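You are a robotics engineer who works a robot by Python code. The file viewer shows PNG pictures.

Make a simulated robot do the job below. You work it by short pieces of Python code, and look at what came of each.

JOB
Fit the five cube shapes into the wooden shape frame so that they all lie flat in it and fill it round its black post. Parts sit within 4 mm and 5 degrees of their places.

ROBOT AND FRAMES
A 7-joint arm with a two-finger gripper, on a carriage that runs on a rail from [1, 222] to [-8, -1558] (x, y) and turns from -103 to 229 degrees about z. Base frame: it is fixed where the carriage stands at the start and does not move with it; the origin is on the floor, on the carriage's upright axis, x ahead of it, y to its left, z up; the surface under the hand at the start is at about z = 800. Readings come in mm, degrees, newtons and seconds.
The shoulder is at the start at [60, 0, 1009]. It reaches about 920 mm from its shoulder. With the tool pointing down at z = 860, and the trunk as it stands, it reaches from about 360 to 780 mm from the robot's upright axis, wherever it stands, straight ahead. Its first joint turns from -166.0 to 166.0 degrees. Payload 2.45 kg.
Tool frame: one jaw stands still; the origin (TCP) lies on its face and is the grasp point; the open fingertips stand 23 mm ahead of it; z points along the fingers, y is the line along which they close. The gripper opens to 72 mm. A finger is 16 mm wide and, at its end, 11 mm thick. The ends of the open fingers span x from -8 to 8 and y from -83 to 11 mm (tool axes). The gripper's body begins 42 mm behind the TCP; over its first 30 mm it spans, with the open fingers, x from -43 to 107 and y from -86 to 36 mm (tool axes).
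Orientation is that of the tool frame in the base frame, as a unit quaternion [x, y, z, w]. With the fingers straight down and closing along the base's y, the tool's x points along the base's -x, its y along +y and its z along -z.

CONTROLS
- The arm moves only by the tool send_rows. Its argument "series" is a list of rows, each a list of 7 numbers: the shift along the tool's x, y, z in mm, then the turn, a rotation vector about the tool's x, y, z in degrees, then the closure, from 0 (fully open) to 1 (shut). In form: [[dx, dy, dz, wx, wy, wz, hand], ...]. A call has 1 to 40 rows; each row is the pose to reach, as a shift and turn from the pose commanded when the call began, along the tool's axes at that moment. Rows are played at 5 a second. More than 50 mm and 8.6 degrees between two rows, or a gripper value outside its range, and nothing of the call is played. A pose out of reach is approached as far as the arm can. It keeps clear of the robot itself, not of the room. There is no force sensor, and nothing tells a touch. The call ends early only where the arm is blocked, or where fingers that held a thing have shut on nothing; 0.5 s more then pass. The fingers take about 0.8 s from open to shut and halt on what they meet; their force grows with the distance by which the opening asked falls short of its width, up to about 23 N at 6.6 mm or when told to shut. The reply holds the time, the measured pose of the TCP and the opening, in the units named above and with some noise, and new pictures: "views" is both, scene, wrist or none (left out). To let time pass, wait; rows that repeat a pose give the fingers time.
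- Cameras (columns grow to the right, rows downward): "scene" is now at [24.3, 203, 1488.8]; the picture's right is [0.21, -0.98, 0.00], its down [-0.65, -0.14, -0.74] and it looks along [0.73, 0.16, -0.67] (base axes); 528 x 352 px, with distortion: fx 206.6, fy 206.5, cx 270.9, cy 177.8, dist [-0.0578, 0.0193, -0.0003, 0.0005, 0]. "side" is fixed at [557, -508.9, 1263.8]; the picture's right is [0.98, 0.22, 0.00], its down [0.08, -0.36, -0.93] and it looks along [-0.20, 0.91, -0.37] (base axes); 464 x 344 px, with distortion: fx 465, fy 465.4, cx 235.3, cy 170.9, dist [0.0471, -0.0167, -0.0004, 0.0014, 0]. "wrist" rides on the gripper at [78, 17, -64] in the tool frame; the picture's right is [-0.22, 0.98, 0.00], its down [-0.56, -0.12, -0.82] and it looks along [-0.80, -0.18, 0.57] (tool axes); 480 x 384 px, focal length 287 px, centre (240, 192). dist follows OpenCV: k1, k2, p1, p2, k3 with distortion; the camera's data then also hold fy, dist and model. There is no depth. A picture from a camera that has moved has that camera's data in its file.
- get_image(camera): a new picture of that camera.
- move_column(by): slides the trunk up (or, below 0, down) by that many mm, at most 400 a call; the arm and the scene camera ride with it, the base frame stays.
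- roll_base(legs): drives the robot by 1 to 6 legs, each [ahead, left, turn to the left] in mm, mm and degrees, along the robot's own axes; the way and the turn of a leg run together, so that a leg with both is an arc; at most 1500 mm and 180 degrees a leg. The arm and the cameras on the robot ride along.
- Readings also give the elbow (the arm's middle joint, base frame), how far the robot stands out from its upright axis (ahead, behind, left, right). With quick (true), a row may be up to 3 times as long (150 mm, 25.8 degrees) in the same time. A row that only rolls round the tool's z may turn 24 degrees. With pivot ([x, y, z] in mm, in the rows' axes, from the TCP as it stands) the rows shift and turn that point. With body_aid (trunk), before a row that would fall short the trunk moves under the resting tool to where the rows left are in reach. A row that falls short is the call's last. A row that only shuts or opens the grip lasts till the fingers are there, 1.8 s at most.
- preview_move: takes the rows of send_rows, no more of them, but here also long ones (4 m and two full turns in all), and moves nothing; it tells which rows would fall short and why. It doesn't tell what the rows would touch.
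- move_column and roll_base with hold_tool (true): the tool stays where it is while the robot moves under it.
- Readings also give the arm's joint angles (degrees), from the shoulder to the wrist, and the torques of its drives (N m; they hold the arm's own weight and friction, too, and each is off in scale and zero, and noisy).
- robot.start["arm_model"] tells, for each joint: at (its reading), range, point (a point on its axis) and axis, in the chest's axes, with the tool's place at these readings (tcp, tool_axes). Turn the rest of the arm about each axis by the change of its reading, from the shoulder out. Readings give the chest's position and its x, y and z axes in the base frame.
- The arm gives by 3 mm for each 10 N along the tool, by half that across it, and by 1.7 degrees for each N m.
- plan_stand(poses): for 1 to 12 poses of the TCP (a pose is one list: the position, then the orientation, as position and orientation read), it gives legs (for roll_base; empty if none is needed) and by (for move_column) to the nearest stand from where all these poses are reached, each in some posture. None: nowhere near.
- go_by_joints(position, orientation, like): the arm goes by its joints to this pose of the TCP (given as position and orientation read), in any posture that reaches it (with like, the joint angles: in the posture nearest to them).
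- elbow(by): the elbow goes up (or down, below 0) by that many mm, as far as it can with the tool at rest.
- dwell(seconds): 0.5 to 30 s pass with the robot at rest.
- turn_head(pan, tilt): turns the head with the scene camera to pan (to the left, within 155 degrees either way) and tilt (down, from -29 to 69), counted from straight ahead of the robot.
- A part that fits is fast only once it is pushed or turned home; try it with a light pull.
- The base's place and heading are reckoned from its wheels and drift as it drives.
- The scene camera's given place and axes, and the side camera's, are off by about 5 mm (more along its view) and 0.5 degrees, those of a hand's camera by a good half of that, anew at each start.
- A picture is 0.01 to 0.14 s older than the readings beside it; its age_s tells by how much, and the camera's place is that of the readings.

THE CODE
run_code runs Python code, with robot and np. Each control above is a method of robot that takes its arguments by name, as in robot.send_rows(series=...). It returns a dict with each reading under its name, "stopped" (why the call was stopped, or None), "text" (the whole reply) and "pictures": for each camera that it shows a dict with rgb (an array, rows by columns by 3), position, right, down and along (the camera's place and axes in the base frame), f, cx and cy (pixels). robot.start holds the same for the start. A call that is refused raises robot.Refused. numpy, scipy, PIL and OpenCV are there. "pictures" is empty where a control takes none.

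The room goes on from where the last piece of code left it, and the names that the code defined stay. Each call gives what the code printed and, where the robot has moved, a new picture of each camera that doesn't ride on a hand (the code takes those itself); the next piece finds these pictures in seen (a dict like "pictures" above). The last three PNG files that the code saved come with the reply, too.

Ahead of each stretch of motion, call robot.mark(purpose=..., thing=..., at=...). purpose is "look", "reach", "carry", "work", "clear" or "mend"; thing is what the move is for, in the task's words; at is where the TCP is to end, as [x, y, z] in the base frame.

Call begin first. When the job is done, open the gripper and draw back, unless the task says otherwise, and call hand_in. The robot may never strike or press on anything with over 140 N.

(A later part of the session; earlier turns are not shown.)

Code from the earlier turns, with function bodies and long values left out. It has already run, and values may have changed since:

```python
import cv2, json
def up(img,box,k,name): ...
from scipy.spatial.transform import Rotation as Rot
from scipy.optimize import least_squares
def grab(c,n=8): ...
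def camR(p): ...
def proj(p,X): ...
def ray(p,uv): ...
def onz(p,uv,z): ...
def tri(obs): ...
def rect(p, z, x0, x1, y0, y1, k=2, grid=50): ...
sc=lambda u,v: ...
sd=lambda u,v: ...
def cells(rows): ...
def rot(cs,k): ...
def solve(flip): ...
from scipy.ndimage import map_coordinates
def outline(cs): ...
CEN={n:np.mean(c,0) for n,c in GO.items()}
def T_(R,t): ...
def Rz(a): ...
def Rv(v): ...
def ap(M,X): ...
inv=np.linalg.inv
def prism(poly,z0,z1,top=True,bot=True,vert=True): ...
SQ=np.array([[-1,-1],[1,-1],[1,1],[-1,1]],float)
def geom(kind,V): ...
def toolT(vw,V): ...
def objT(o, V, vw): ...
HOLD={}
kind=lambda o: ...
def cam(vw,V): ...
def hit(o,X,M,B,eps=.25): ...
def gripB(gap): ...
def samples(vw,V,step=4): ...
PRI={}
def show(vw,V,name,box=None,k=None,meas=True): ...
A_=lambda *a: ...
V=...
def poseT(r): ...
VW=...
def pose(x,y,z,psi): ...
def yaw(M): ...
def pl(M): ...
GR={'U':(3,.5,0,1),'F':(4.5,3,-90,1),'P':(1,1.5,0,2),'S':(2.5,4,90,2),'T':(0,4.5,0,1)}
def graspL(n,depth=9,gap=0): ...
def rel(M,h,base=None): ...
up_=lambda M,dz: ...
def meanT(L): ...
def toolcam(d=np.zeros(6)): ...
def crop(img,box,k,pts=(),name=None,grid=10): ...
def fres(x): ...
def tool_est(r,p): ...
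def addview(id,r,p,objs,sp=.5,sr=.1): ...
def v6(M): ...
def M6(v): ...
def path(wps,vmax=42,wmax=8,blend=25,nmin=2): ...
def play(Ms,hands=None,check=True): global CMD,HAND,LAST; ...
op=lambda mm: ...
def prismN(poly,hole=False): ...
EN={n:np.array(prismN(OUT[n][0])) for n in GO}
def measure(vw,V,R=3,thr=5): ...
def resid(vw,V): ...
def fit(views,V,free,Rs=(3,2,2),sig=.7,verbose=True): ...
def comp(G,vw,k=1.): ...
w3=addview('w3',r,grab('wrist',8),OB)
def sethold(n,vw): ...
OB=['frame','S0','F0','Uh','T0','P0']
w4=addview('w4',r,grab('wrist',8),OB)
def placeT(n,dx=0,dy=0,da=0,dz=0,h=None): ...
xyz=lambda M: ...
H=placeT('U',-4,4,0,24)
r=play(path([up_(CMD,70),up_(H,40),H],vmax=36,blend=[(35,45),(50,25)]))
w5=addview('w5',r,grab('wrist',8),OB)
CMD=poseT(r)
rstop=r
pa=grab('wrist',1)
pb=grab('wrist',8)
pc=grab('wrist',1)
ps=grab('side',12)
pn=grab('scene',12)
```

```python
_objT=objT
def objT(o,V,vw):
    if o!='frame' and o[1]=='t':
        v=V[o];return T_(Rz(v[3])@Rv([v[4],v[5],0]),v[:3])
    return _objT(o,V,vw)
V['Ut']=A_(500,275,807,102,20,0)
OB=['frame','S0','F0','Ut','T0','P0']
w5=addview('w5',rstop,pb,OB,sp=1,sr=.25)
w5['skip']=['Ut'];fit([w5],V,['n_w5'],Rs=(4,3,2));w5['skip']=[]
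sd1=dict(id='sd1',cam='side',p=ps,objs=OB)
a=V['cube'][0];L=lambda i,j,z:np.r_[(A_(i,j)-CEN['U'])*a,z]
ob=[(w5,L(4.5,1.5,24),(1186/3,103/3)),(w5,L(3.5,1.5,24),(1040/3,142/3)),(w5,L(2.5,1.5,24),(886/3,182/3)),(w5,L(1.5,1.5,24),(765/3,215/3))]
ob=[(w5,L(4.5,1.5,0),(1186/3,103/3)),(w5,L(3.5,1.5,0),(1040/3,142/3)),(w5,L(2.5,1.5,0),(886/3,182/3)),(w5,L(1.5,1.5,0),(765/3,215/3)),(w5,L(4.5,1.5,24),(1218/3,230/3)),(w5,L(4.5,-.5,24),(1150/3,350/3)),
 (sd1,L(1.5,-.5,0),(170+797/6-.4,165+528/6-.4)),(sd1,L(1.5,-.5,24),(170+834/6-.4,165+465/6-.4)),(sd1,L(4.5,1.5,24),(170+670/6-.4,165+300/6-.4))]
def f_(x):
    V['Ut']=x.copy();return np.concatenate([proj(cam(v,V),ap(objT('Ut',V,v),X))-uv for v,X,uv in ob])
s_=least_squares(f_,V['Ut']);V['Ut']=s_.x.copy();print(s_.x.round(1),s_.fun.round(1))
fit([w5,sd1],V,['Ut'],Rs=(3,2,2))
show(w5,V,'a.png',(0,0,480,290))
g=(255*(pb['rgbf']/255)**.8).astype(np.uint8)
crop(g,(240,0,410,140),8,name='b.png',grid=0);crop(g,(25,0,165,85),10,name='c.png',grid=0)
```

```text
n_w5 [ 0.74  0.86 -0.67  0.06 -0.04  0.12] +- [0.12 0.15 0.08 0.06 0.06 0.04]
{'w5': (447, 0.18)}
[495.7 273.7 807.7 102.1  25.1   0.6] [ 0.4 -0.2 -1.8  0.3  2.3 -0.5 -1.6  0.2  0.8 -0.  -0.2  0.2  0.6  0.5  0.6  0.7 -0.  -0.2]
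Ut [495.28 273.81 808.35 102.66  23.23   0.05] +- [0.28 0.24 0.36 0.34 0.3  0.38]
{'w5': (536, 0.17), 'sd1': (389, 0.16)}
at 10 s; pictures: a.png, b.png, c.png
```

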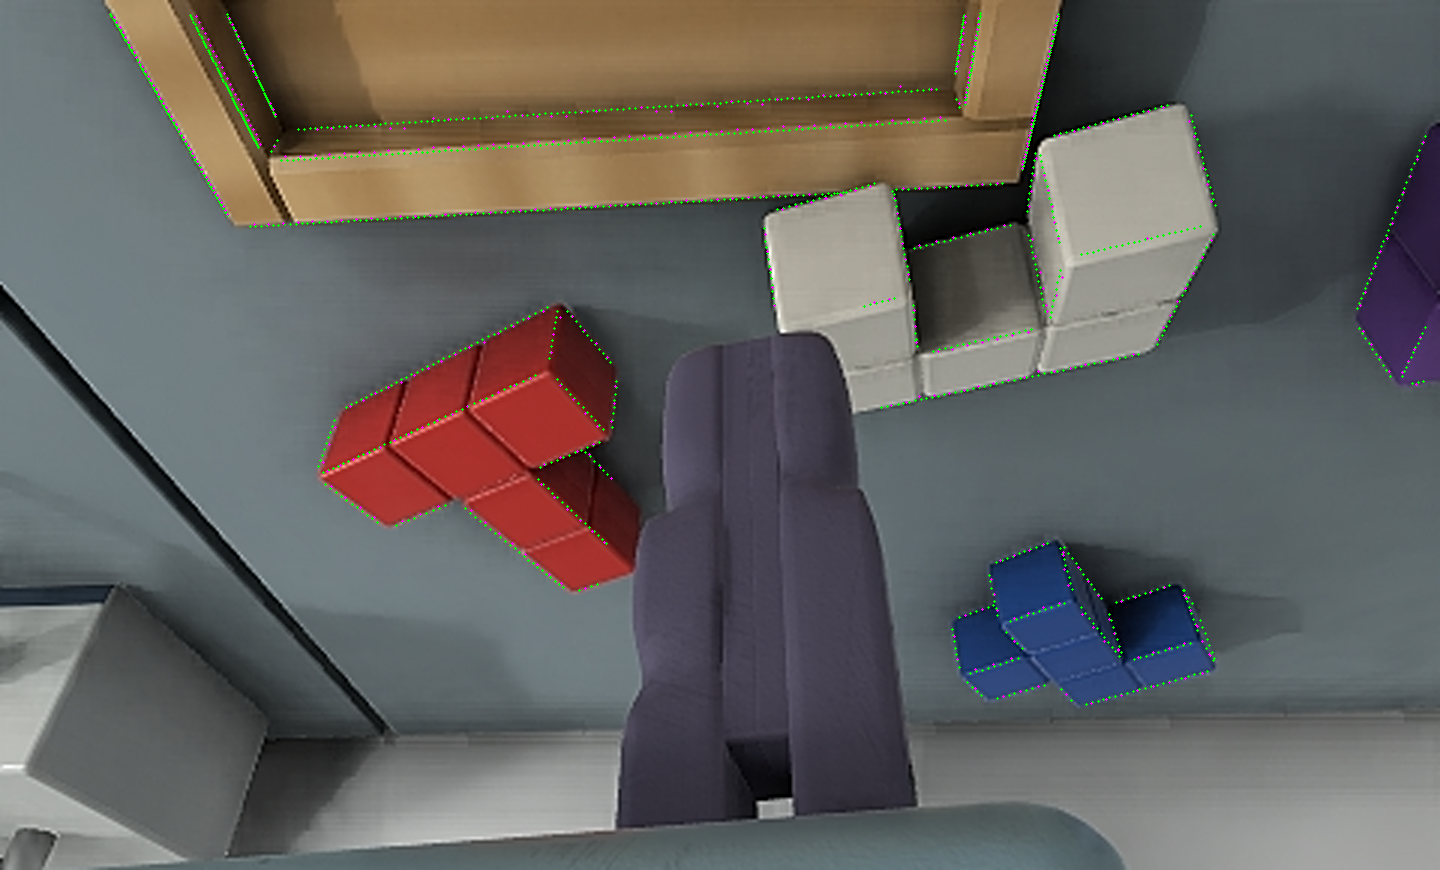

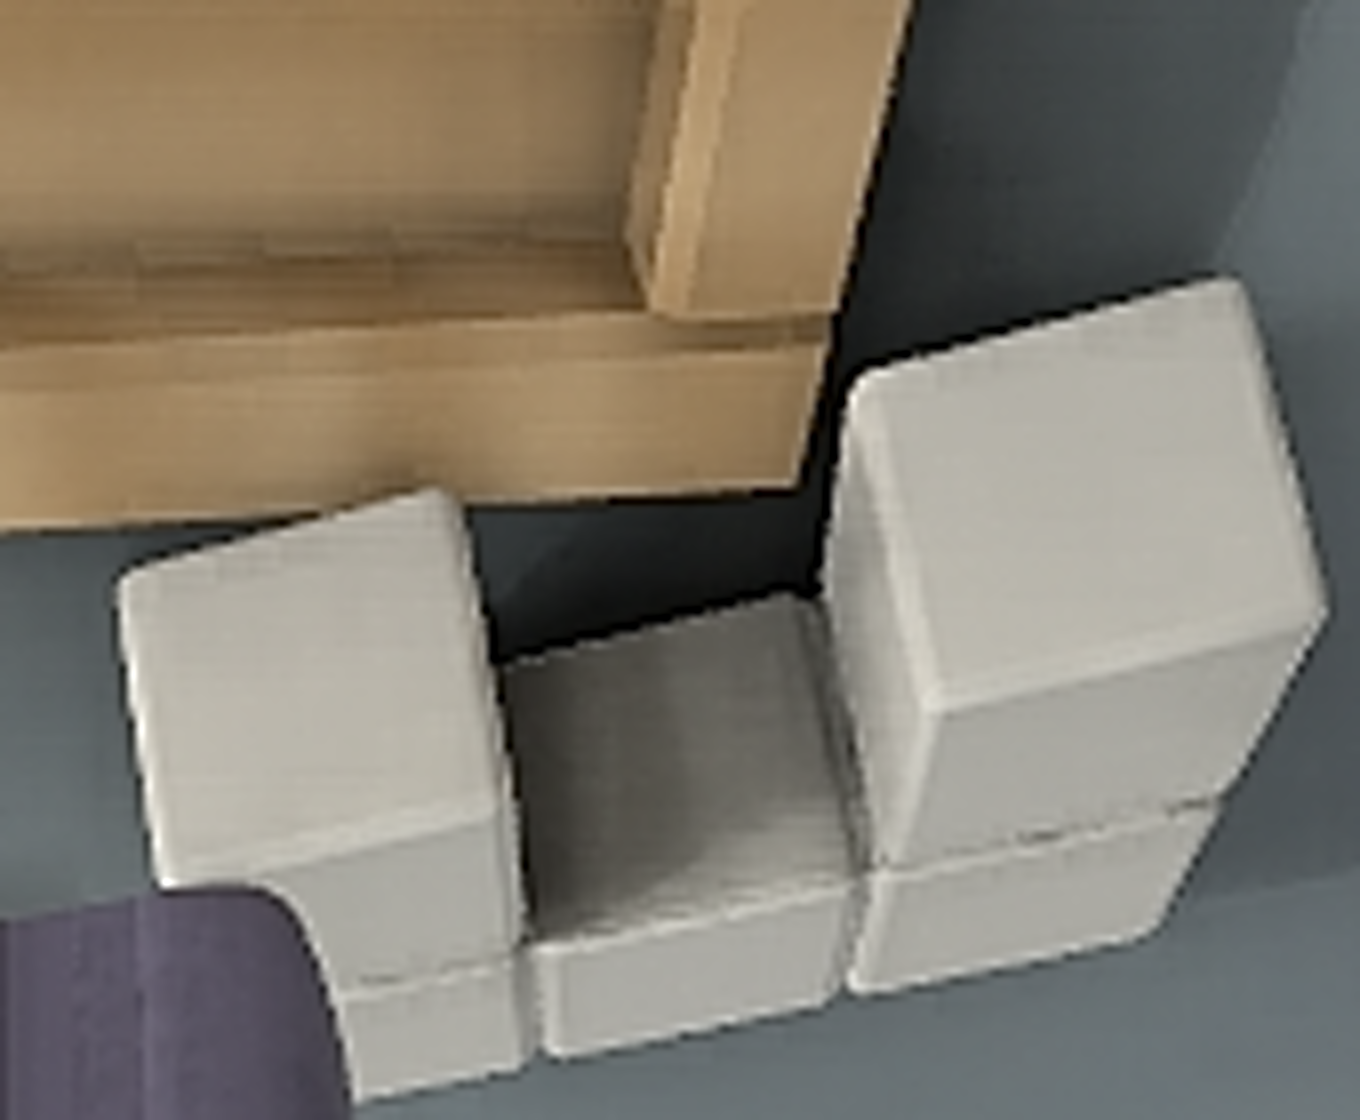

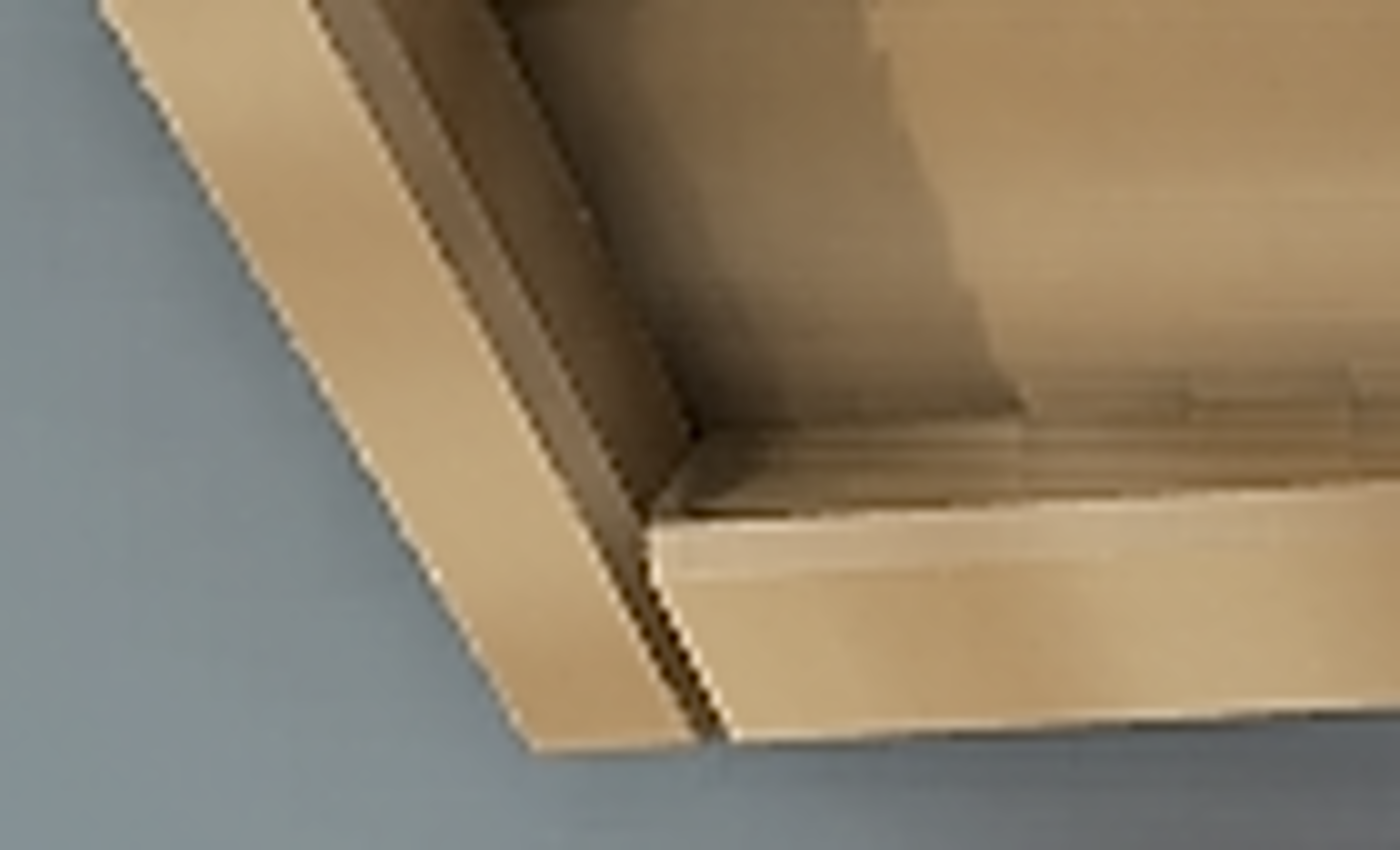

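```python
_geom=geom
GC={}
def geom(kind,V):
    key=(kind,)+(tuple(V['fdim'])+tuple(V['post'])+(V['bev'][1],) if kind=='frame' else tuple(V['cube']))
    if key in GC: return GC[key]
    if len(GC)>3000: GC.clear()
    if kind=='frame':
        wi,wo,zf,zt=V['fdim'];px,py,pw,pz=V['post'];c=V['bev'][1]
        E=prism(SQ*wo,0,zt)+prism(SQ*wi,zf,zt-c)+prism(SQ*pw+[px,py],zf,pz)+prism(SQ*(wi+c),0,zt,bot=False,vert=False)
        B=[([-wo,-wo,0],[wo,wo,zf]),([px-pw,py-pw,0],[px+pw,py+pw,pz])]
        for w,z in[(wi,zt-c),(wi+c,zt)]: B+=[([-wo,-wo,0],[-w,wo,z]),([w,-wo,0],[wo,wo,z]),([-wo,-wo,0],[wo,-w,z]),([-wo,w,0],[wo,wo,z])]
        GC[key]=np.array(E,float),np.array(B,float)
    else: GC[key]=_geom(kind,V)
    return GC[key]
EN['frame']=np.array([np.zeros((2,3))]*24+prismN(SQ)+[np.zeros((2,3))]*4)
CHAM=True
def measure(vw,V,R=3,thr=5):
    im=vw['p']['rgbf'];S=samples(vw,V,3 if vw['cam']!='wrist' else 5);out=[];q=cam(vw,V)
    s=np.arange(-R-1,R+1.01,.25)
    for m in S:
        if m['o'] in vw.get('skip',()): continue
        E=geom(kind(m['o']),V)[0];M=objT(m['o'],V,vw);D=E[m['ei'],1]-E[m['ei'],0];X=E[m['ei'],0]+m['t'][:,None]*D
        v=ap(inv(M),q['position'])-X;N=EN[kind(m['o'])][m['ei']];ns=N.sum(1)
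        both=((N[:,0]*v).sum(1)>0)&((N[:,1]*v).sum(1)>0)
        mm=np.cross(D,v);mm/=np.linalg.norm(mm,axis=1,keepdims=True);mm*=np.sign((mm*ns).sum(1))[:,None]
        if CHAM:
            off=np.where(((N[:,0]*mm).sum(1)<(N[:,1]*mm).sum(1))[:,None],-N[:,0],-N[:,1]);off[both]=-ns[both]/2
        else:
            mm[both]=ns[both]/2**.5;off=mm-ns
        pxmm=q['f']/np.linalg.norm(v,axis=1)
        soft=both|((np.abs(ns).sum(1)==0)&(m['o']!='frame'))
        wt=np.where(soft,1/np.sqrt(1+(2*pxmm)**2),1.)
        if m['o']=='frame': wt=np.where((m['ei']>=12)&(m['ei']<24)&(m['ei']%3>0),.4,wt)
        uv=proj(q,ap(M,X+off*V['bev'][0]))
        pts=uv[:,None,None,:]+s[None,:,None,None]*m['n'][:,None,None,:]+np.linspace(-1.5,1.5,5)[None,None,:,None]*m['tg'][:,None,None,:]
        pr=np.stack([map_coordinates(im[...,c],[pts[...,1],pts[...,0]],order=1,mode='nearest').mean(2) for c in range(3)],-1)
        d=(pr[:,6:]-pr[:,:-6])/1.5;ss=s[3:-3]
        lum=d.mean(-1);ch=d-lum[...,None];g=np.sqrt(lum**2+2*(ch**2).sum(-1))
        k=np.argmax(g*np.exp(-.5*(ss/(R*.9))**2),1);ii=np.arange(len(k))
        for _ in range(4):
            k=np.clip(k,1,len(ss)-2);k=k+(g[ii,k+1]>g[ii,k])*1-((g[ii,k-1]>g[ii,k])&(g[ii,k+1]<=g[ii,k]))*1
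        ok=(k>0)&(k<len(ss)-1);k=np.clip(k,1,len(ss)-2);ok&=g[ii,k]>thr
        w=np.clip(g-.6*g[ii,k][:,None],0,None)*(np.abs(ss[None]-ss[k][:,None])<=1.01);o_=(w*ss).sum(1)/np.maximum(w.sum(1),1e-9)
        if ok.any(): out.append(dict(o=m['o'],ei=m['ei'][ok],t=m['t'][ok],n=m['n'][ok],uv=(uv+o_[:,None]*m['n'])[ok],off=off[ok],w=wt[ok]))
    vw['m']=out
def resid(vw,V):
    q=cam(vw,V);r=[np.zeros(0)]
    for m in vw['m']:
        E=geom(kind(m['o']),V)[0];X=E[m['ei'],0]+m['t'][:,None]*(E[m['ei'],1]-E[m['ei'],0])+m['off']*V['bev'][0]
        r.append(((proj(q,ap(objT(m['o'],V,vw),X))-m['uv'])*m['n']).sum(1)*m['w'])
    return np.concatenate(r)
V['bev']=A_(1.1,2);PRI['bev']=(A_(1.1,2),[.5,.5]);V['fdim']=A_(63,75.3,4.5,16.3);V['cube']=A_(24.9,.25,24)
VW.append(sd1)
for CHAM in (False,True):
    fit(VW,V,list(V),Rs=(2,2,1.5),sig=.4,verbose=['cube','bev','zt','fdim','frame','Uh','Ut','post','c_wrist','n_w5'])
    print(CHAM,sum(np.log1p((resid(v,V)/.5)**2).sum() for v in VW if v['cam']=='wrist'))
show(w5,V,'a.png',(0,0,480,290));show(w4,V,'b.png',(100,0,360,240))
```

```text
cube [24.9   0.21 24.81] +- [0.05 0.04 0.12]
zt [798.49] +- [0.79]
frame [402.76 204.53  -0.17] +- [0.45 0.48 0.09]
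fdim [63.29 75.25  5.76 17.33] +- [0.11 0.13 0.24 0.18]
post [-51.2   25.48  13.15  20.36] +- [0.66 0.88 0.48 0.78]
c_wrist [-5.47 -1.6   2.87 -0.05  0.01 -0.09] +- [0.27 0.56 0.5  0.08 0.09 0.07]
bev [1.84 2.02] +- [0.16 0.02]
Uh [-1.21 -0.51  0.04 -0.02  0.06  0.16] +- [0.35 0.27 0.7  0.16 0.11 0.11]
n_w5 [ 0.4   0.19 -0.53  0.02 -0.02 -0.01] +- [0.34 0.41 0.33 0.09 0.09 0.09]
Ut [495.15 273.13 807.54 102.83  24.15   0.08] +- [0.5  0.41 0.84 0.23 0.19 0.24]
{'sc0': (243, 0.21), 'sd0': (419, 0.14), 'w0': (79, 0.1), 'w1': (163, 0.07), 'sc1': (255, 0.24), 'w2': (112, 0.09), 'w3': (137, 0.13), 'w4': (133, 0.1), 'w5': (614, 0.09), 'sd1': (419, 0.14)}
False 157.23061464024406
cube [24.91  0.33 24.58] +- [0.05 0.04 0.09]
zt [798.68] +- [0.78]
frame [402.76 204.53  -0.17] +- [0.45 0.47 0.09]
fdim [63.28 75.24  5.64 17.22] +- [0.11 0.13 0.23 0.18]
post [-51.24  25.64  12.98  20.07] +- [0.66 0.88 0.48 0.78]
c_wrist [-5.53 -1.66  2.84 -0.08  0.04 -0.08] +- [0.27 0.56 0.5  0.08 0.09 0.07]
bev [0.98 2.02] +- [0.08 0.02]
Uh [-1.21 -0.51  0.16 -0.09  0.19  0.18] +- [0.35 0.27 0.7  0.16 0.11 0.11]
n_w5 [ 0.39  0.16 -0.58  0.02  0.02 -0.  ] +- [0.34 0.41 0.33 0.09 0.09 0.09]
Ut [495.17 273.13 807.69 102.79  24.3    0.1 ] +- [0.5  0.41 0.84 0.23 0.18 0.24]
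{'sc0': (243, 0.21), 'sd0': (421, 0.14), 'w0': (79, 0.09), 'w1': (163, 0.08), 'sc1': (254, 0.24), 'w2': (111, 0.09), 'w3': (145, 0.13), 'w4': (134, 0.1), 'w5': (622, 0.09), 'sd1': (421, 0.13)}
True 158.2811662455386
at 10 s; pictures: a.png, b.png
```

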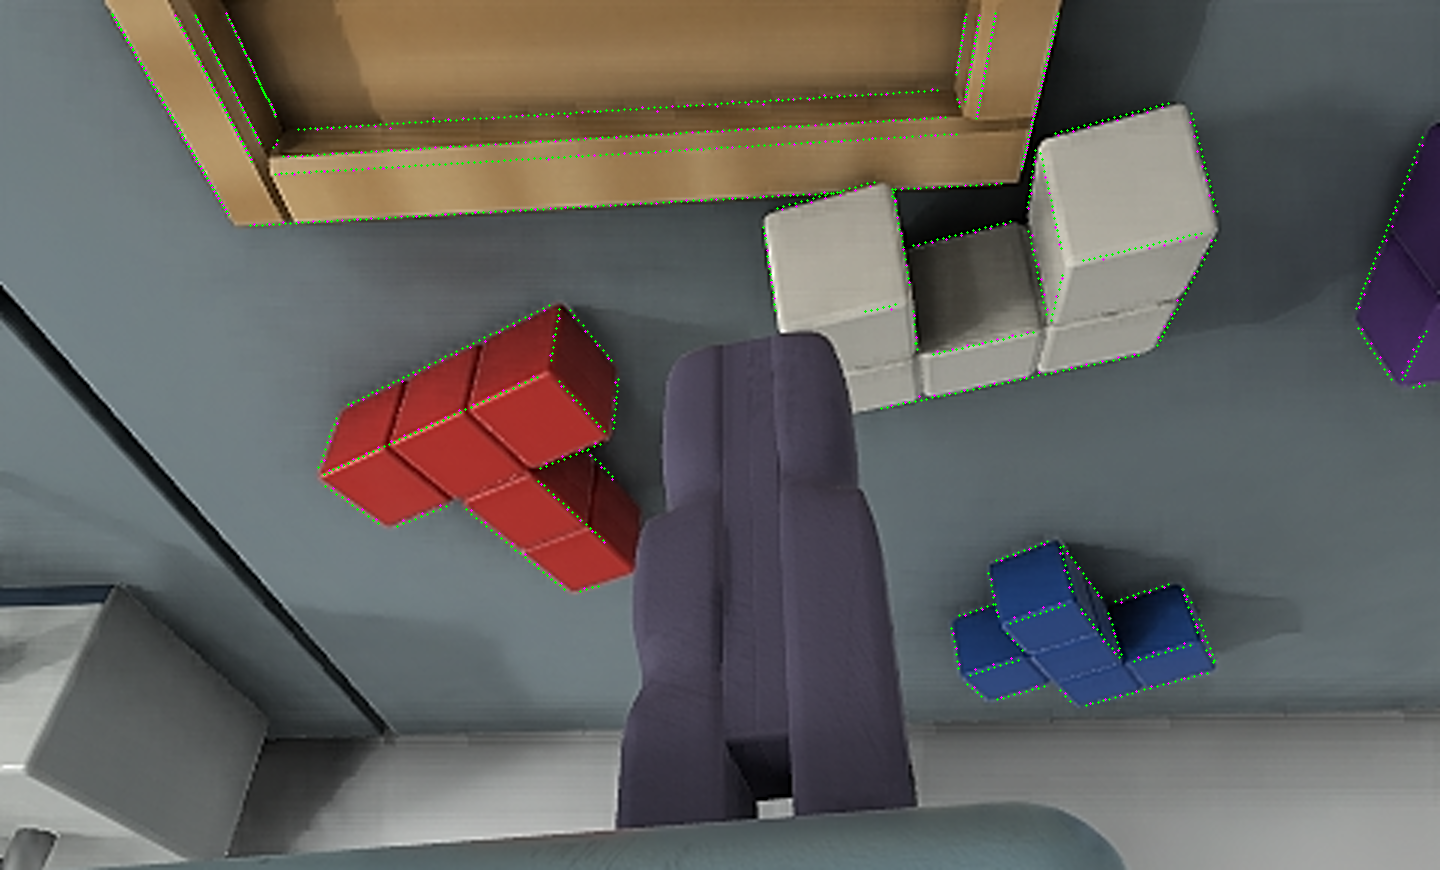

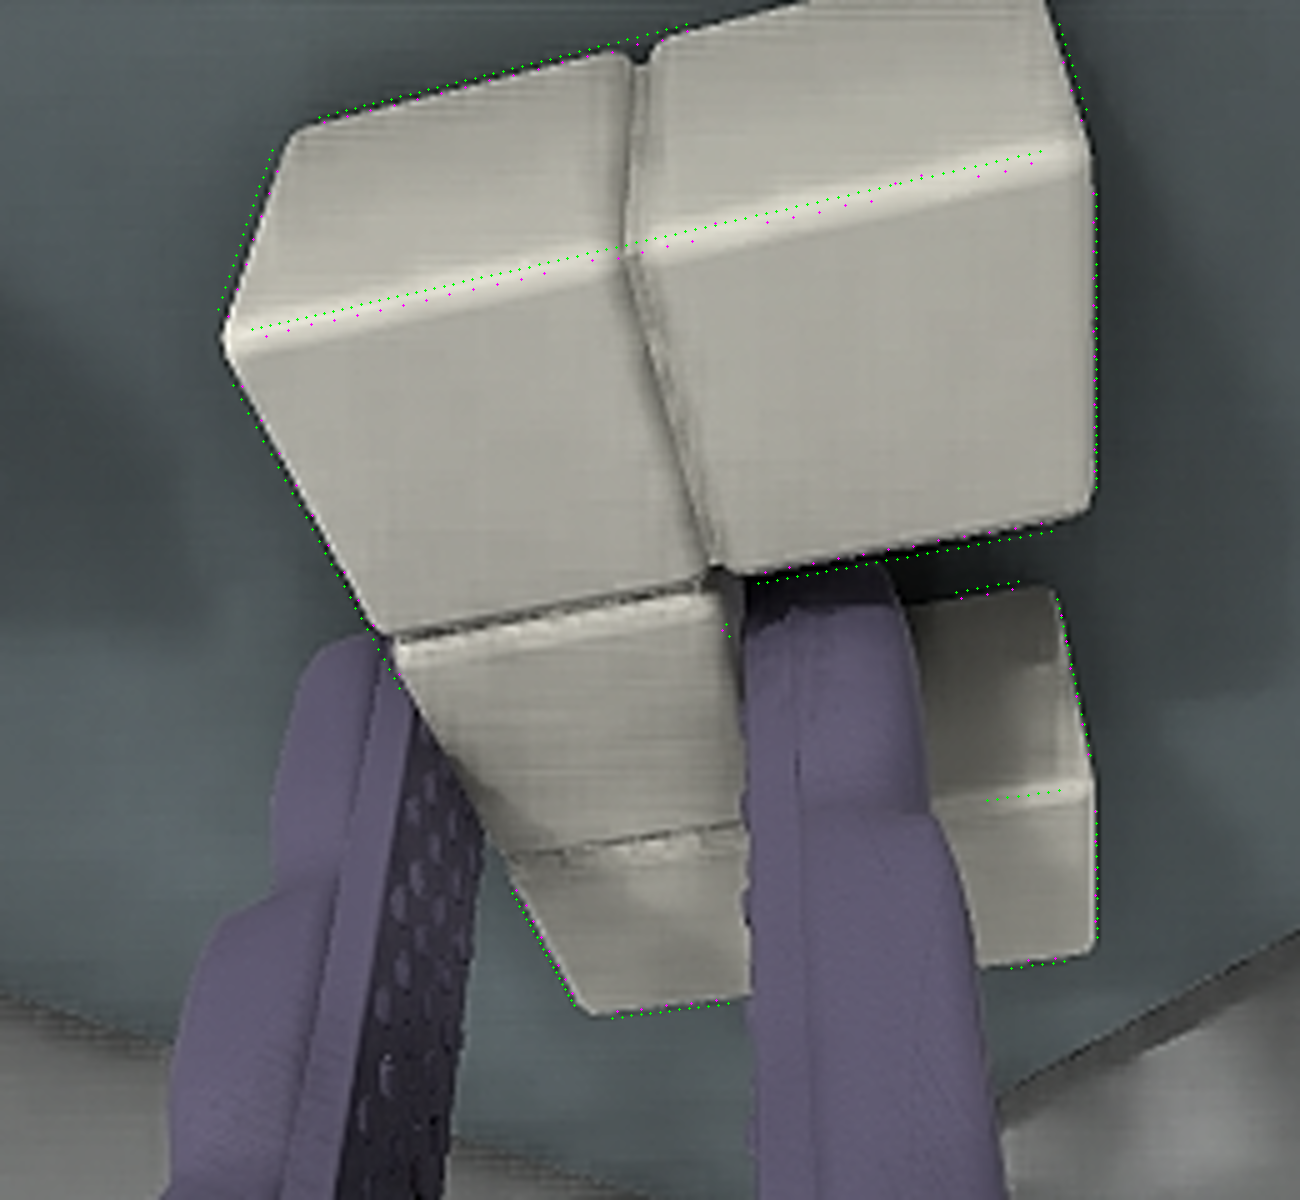

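```python
print(v6(CMD).round(2),v6(toolT(w5,V)).round(2))
CMD=meanT([CMD,toolT(w5,V)])
_play=play
def play(Ms,hands=None,check=True):
    global CMD
    r=_play(Ms,hands,check)
    if r['stopped']: CMD=poseT(r)
    return r
GR['U']=(2.5,1.0,-90,1)
Ut=objT('Ut',V,None);back=lambda M,d:M@T_(np.eye(3),[0,0,-d])
G3=Ut@graspL('U',18,3.5);G=Ut@graspL('U',18,1.5)
print(v6(G).round(1))
robot.mark(purpose='mend',thing='white U cube shape',at=xyz(G))
Ms=path([back(G3,55),back(G3,6),G],vmax=15,wmax=7,blend=[(25,22),(6,6)])
r=play(Ms,list(1+np.minimum(1,np.arange(1,len(Ms)+1)/2)*(op(38)-1)))
w6=addview('w6',r,grab('wrist',8),OB)
fit([w6],V,['n_w6'],Rs=(5,3,2))
print('grasp in tool',(inv(toolT(w6,V))@Ut@graspL('U',18)).round(3))
show(w6,V,'c.png',(0,0,480,290))
```

```text
[463.5  229.7  906.     8.95   0.14  -0.33] [463.43 229.48 905.81   9.02   0.08  -0.23]
[496.3 261.9 840.8  12.8  -5.5  23.7]
t 12.3 stopped None gap 37.9 cmd [496.25 261.86 840.83  12.79  -5.48  23.67] err [-0.55 -0.36  1.07  0.01 -0.18 -0.15]
 q [-7.2, 49.1, 18.3, 98.4, -30.7, 69.3, -1.1] tq [0.03, -33.99, 1.9, -5.83, 0.28, 0.47, -0.02] elbow [385.2, 151.4, 1246.8] chest [-0.2, 98.5, 1008.3]
n_w6 [-1.14  0.55 -1.11  0.19  0.04  0.02] +- [0.07 0.04 0.08 0.05 0.08 0.04]
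{'w6': (514, 0.14)}
grasp in tool [[ 1.     0.001  0.001 -0.013]
 [-0.001  1.     0.005 -2.023]
 [-0.001 -0.005  1.     1.173]
 [ 0.     0.     0.     1.   ]]
at 12 s; pictures: scene, side, c.png
```

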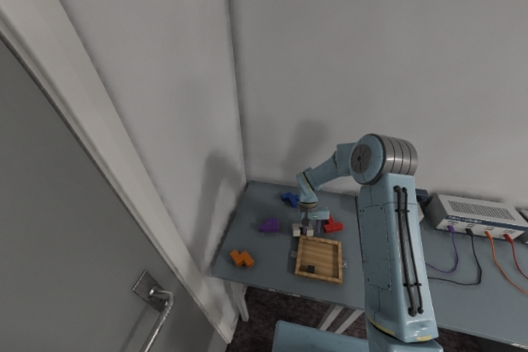

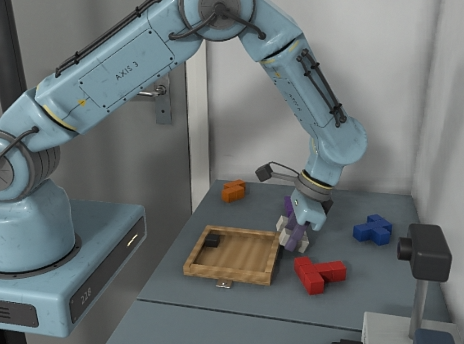

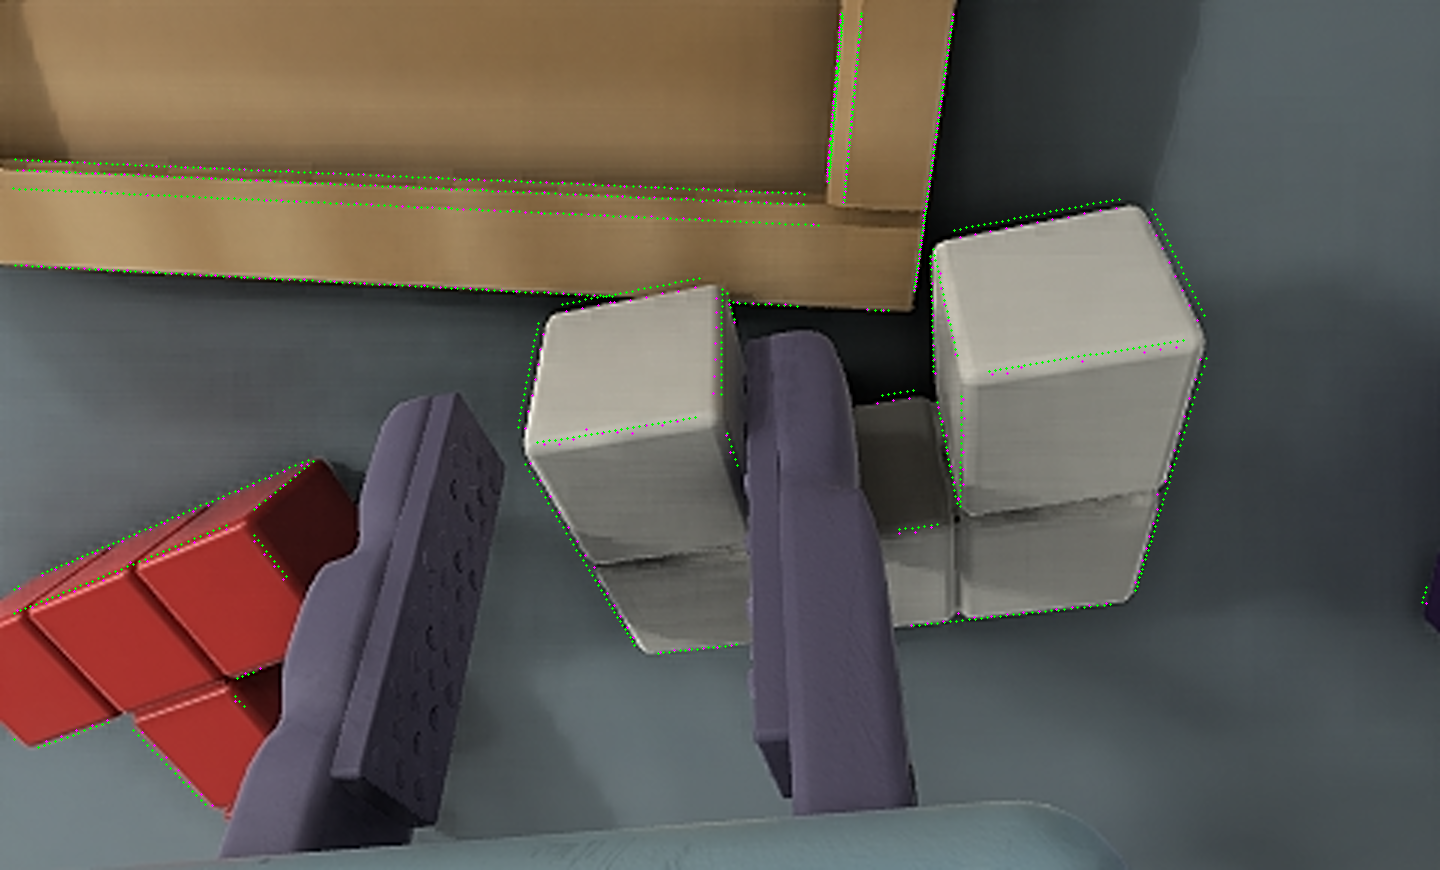

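```python
KEY=['cube','bev','zt','fdim','frame','post','c_wrist']
fit(VW,V,list(V),Rs=(2,1.5),sig=.4,verbose=KEY+[k for k in V if k[:2]=='n_'])
r=play([CMD@T_(np.eye(3),[0,-1,0])],1.)
def sethold(key,vw,src,depth):
    HOLD[key]=inv(graspL(key[0],depth));D=inv(HOLD[key])@inv(toolT(vw,V))@objT(src,V,vw)
    V[key]=np.r_[D[:3,3],np.degrees(Rot.from_matrix(D[:3,:3]).as_rotvec())];print('before',V[key].round(2))
def rehold(new,old): HOLD[new]=HOLD[old];V[new]=V[old].copy()
def swap(a,b): OB[OB.index(a)]=b
OB=list(OB);sethold('Uh2',w6,'Ut',18);swap('Ut','Uh2')
w7=addview('w7',r,grab('wrist',8),OB);V['n_w7']=V['n_w6'].copy()
fit([w7],V,['Uh2','n_w7'],Rs=(8,4,2,1.5))
r=play(path([up_(CMD,18)],vmax=20))
rehold('Uh3','Uh2');swap('Uh2','Uh3')
w8=addview('w8',r,grab('wrist',8),OB)
fit([w8],V,['Uh3','n_w8'],Rs=(6,4,2,1.5))
show(w8,V,'c.png',(0,0,480,290))
```

```text
cube [24.93  0.35 24.63] +- [0.04 0.03 0.08]
zt [798.94] +- [0.69]
frame [402.39 204.21  -0.13] +- [0.39 0.41 0.08]
fdim [63.17 75.13  6.08 17.59] +- [0.1  0.12 0.2  0.15]
post [-51.13  25.52  12.99  20.43] +- [0.66 0.87 0.48 0.77]
c_wrist [-5.31 -1.31  2.45 -0.09 -0.06 -0.13] +- [0.26 0.5  0.45 0.07 0.08 0.07]
n_w0 [ 0.06  0.59 -0.26 -0.04 -0.02  0.03] +- [0.5  0.65 0.46 0.08 0.08 0.09]
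n_w1 [ 0.25  0.34 -0.11 -0.05 -0.03 -0.  ] +- [0.39 0.42 0.43 0.07 0.07 0.07]
n_w2 [ 0.52 -0.37  0.12 -0.06 -0.04  0.  ] +- [0.29 0.3  0.27 0.08 0.08 0.07]
bev [0.95 2.03] +- [0.07 0.02]
n_w3 [ 0.27 -0.08  0.35  0.01  0.04 -0.  ] +- [0.29 0.3  0.28 0.08 0.07 0.07]
n_w4 [ 0.08  0.28  0.26 -0.02 -0.    0.01] +- [0.31 0.38 0.42 0.1  0.1  0.1 ]
n_w5 [ 0.67 -0.14 -0.45 -0.04  0.   -0.05] +- [0.29 0.33 0.28 0.07 0.08 0.07]
n_w6 [-0.7   0.31 -0.65  0.21  0.02  0.01] +- [0.33 0.29 0.27 0.07 0.08 0.07]
{'sc0': (244, 0.21), 'sd0': (422, 0.14), 'w0': (80, 0.08), 'w1': (160, 0.09), 'sc1': (254, 0.24), 'w2': (109, 0.09), 'w3': (145, 0.13), 'w4': (134, 0.1), 'w5': (619, 0.08), 'sd1': (421, 0.13), 'w6': (506, 0.1)}
t 13.0 stopped None gap 23.4 cmd [496.47 260.89 840.83  12.79  -5.48  23.67] err [-0.07 -0.29  0.17 -0.11 -0.04 -0.13]
 q [-7.1, 49.1, 18.3, 98.5, -30.7, 69.2, -1.2] tq [-0.44, -34.14, 2.07, -5.91, 0.26, 0.58, -0.01] elbow [387.2, 152.2, 1244.3] chest [-0.1, 98.5, 1008.3]
before [-1.8  -0.6  -0.71 -0.29 -0.23  0.09]
Uh2 [-0.4  -0.79 -0.42 -0.38 -0.27 -0.05] +- [0.06 0.13 0.1  0.28 0.22 0.19]
n_w7 [-0.13  0.05 -0.75  0.12  0.01  0.  ] +- [0.11 0.05 0.15 0.07 0.08 0.05]
{'w7': (541, 0.1)}
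t 14.1 stopped None gap 23.4 cmd [496.47 260.89 858.83  12.79  -5.48  23.67] err [-0.27 -0.79 -0.93  0.01 -0.18 -0.15]
 q [-7.0, 47.3, 18.5, 98.3, -30.9, 71.5, -2.3] tq [-0.32, -33.88, 2.02, -6.1, 0.26, 0.68, -0.06] elbow [379.8, 153.5, 1254.3] chest [-0.2, 98.5, 1008.3]
Uh3 [-0.39 -0.8  -0.41 -0.47 -0.3  -0.03] +- [0.06 0.14 0.1  0.29 0.22 0.19]
n_w8 [-0.64 -0.09 -0.81  0.06 -0.02 -0.02] +- [0.06 0.06 0.1  0.04 0.08 0.03]
{'w8': (524, 0.1)}
at 14 s; pictures: scene, side, c.png
```

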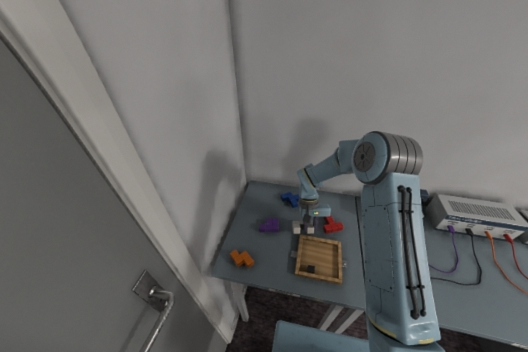

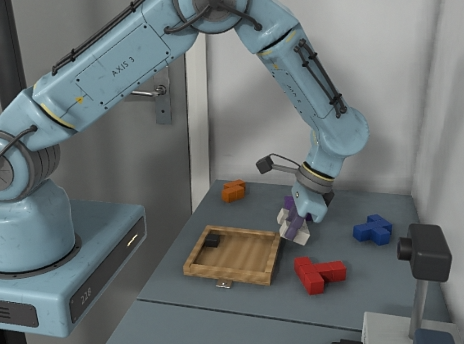

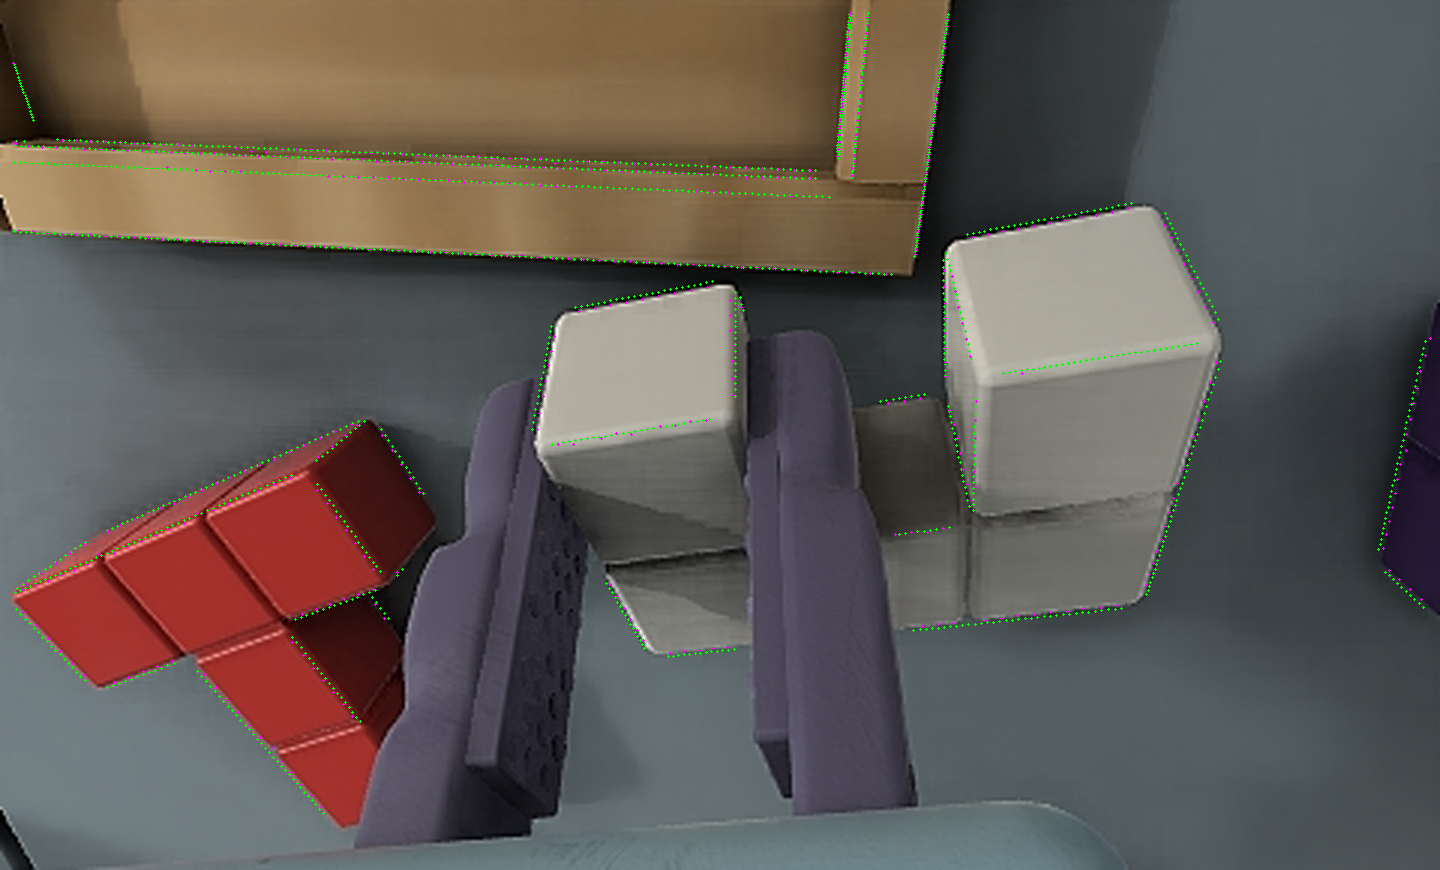

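```python
robot.mark(purpose='carry',thing='white U cube shape',at=xyz(placeT('U',h='Uh3')))
H=placeT('U',-1.5,1.5,0,19,'Uh3')
a=v6(CMD);b=v6(H);m1=a+(b-a)*.12;m1[2]=890;m2=b.copy();m2[2]=880
r=play(path([M6(m1),M6(m2),H],vmax=20,wmax=8,blend=[(18,30),(30,18)]))
rehold('Uh4','Uh3');swap('Uh3','Uh4')
w9=addview('w9',r,grab('wrist',8),OB)
fit([w9],V,['Uh4','n_w9'],Rs=(6,4,2,1.5))
show(w9,V,'c.png',(0,0,480,290))
```

```text
t 17.8 stopped None gap 23.4 cmd [413.49 181.31 854.25 -90.11   0.47   0.3 ] err [-0.19 -1.51 -0.75  0.27  0.01 -0.14]
 q [-17.5, 30.9, -5.6, 134.1, 8.2, 18.0, 85.8] tq [-0.2, -25.26, -0.19, -4.36, 0.16, 0.16, -0.11] elbow [289.5, 165.8, 1335.7] chest [-0.2, 98.6, 1008.4]
Uh4 [-0.4  -0.88 -0.53 -0.62 -0.09 -0.11] +- [0.06 0.14 0.11 0.3  0.23 0.19]
n_w9 [-0.66  0.71  1.56  0.04 -0.02 -0.05] +- [0.13 0.12 0.08 0.09 0.08 0.08]
{'w9': (353, 0.15)}
at 18 s; pictures: scene, side, c.png
```

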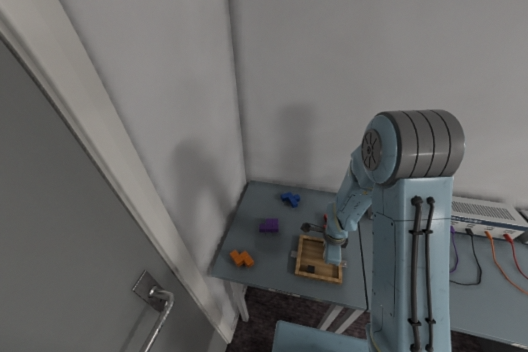

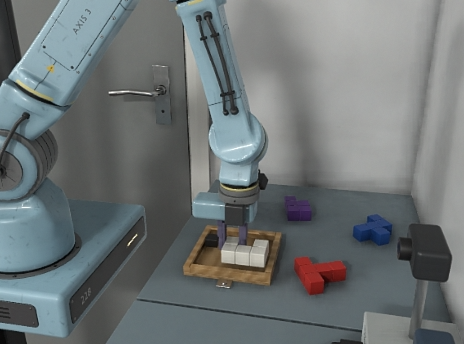

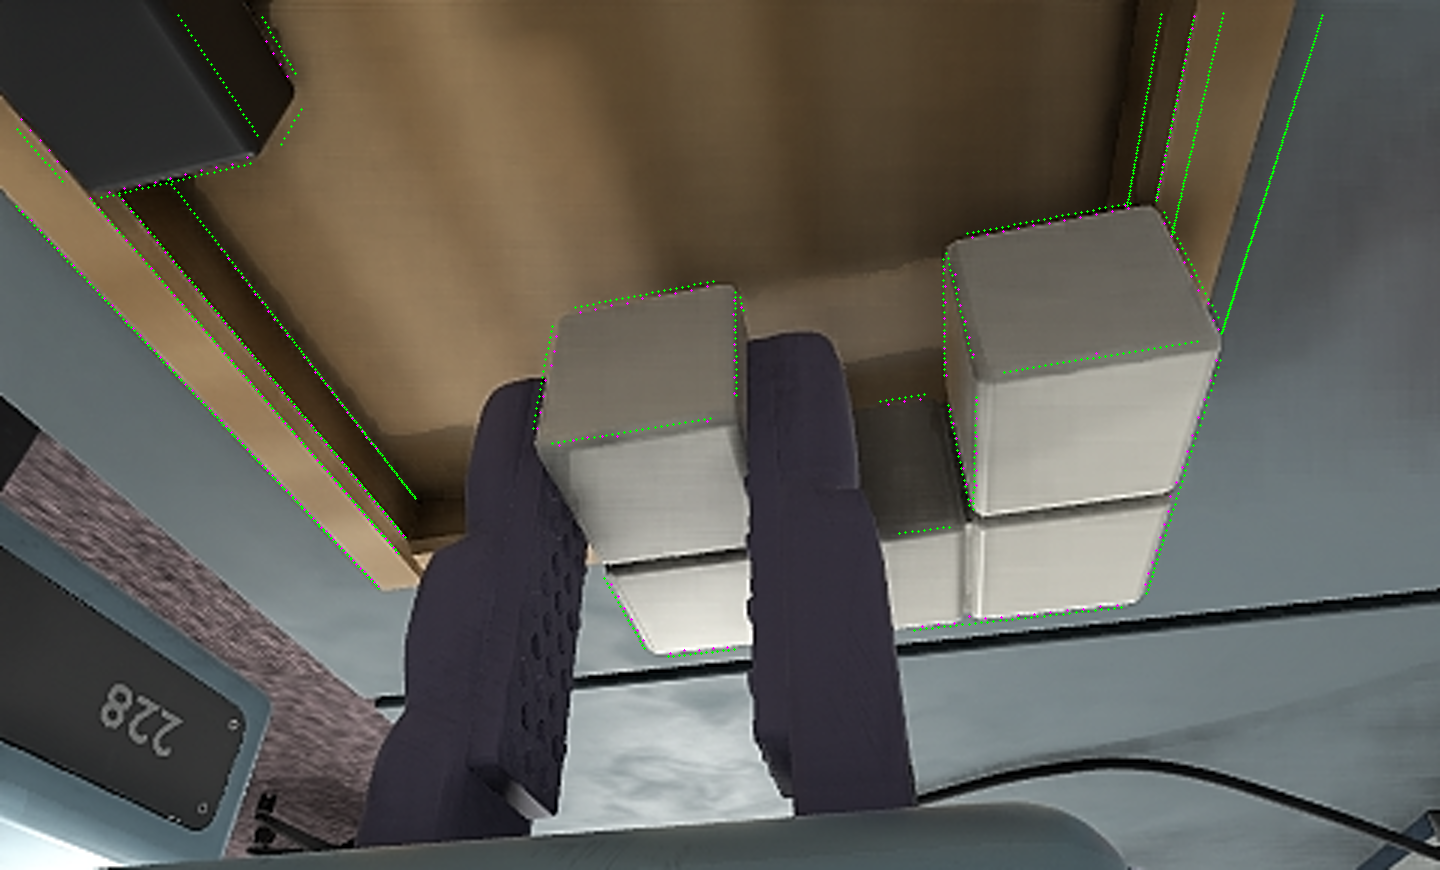

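```python
from scipy.ndimage import gaussian_filter
import itertools
def coarse(vw,V,key,ranges,objs=None,sg=1.0):
    im=vw['p']['rgbf'];im=255*(im/255)**.7
    gx=gaussian_filter(im,(sg,sg,0),order=(0,1,0));gy=gaussian_filter(im,(sg,sg,0),order=(1,0,0))
    S=[m for m in samples(vw,V,4) if (m['o'] in objs if objs else m['o'][1]!='h')]
    v0=V[key].copy();res=[]
    for d in itertools.product(*ranges):
        V[key]=v0.copy();V[key][:len(d)]+=d;q=cam(vw,V);uv=[];nn=[]
        for m in S:
            E=geom(kind(m['o']),V)[0];X=E[m['ei'],0]+m['t'][:,None]*(E[m['ei'],1]-E[m['ei'],0])-EN[kind(m['o'])][m['ei']].sum(1)*.35
            uv.append(proj(q,ap(objT(m['o'],V,vw),X)));nn.append(m['n'])
        uv=np.concatenate(uv).astype(np.float32)[None];nn=np.concatenate(nn)
        g=cv2.remap(gx,uv[...,0],uv[...,1],1)[0]*nn[:,:1]+cv2.remap(gy,uv[...,0],uv[...,1],1)[0]*nn[:,1:]
        res.append((np.tanh(np.linalg.norm(g,axis=1)/15).mean(),d))
    res.sort(reverse=True);V[key]=v0.copy();V[key][:len(res[0][1])]+=res[0][1];print('coarse',key,round(res[0][0],3),np.round(res[0][1],1))
ar=lambda a,s:np.arange(-a,a+1e-6,s)
V['n_w9'][:]=0;V['post']=A_(-50.5,25,12.5,17.6)
coarse(w9,V,'n_w9',[ar(3,1),ar(3,.5),ar(3,.5)])
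fit([w9],V,['n_w9'],Rs=(2,1.5),sig=.4)
coarse(w9,V,'post',[ar(1.5,.5),ar(1.5,.5),ar(1,.5),ar(3,1)])
fit([w9],V,['n_w9','post'],Rs=(2,1.5),sig=.4)
sd2=dict(id='w9',cam='side',p=grab('side',10),objs=list(OB),tool=w9['tool'],gap=23.4)
show(w9,V,'c.png',(0,0,480,290));show(sd2,V,'b.png',(170,200,360,305))
crop((255*(w9['p']['rgbf']/255)**.6).astype(np.uint8),(0,0,170,210),6,name='a.png',grid=0)
```

```text
coarse n_w9 0.741 [ 1.   2.5 -0.5]
n_w9 [ 1.24  2.52 -0.62 -0.08  0.04 -0.02] +- [0.1  0.1  0.05 0.07 0.06 0.05]
{'w9': (427, 0.06)}
coarse post 0.795 [-1.   0.5 -0.5  3. ]
n_w9 [ 0.05  2.53 -0.64 -0.07  0.01 -0.05] +- [0.33 0.1  0.05 0.07 0.06 0.05]
post [-40.32  28.67  10.43  34.5 ] +- [18.65  7.11  2.81 23.81]
{'w9': (437, 0.06)}
at 18 s; pictures: c.png, b.png, a.png
```

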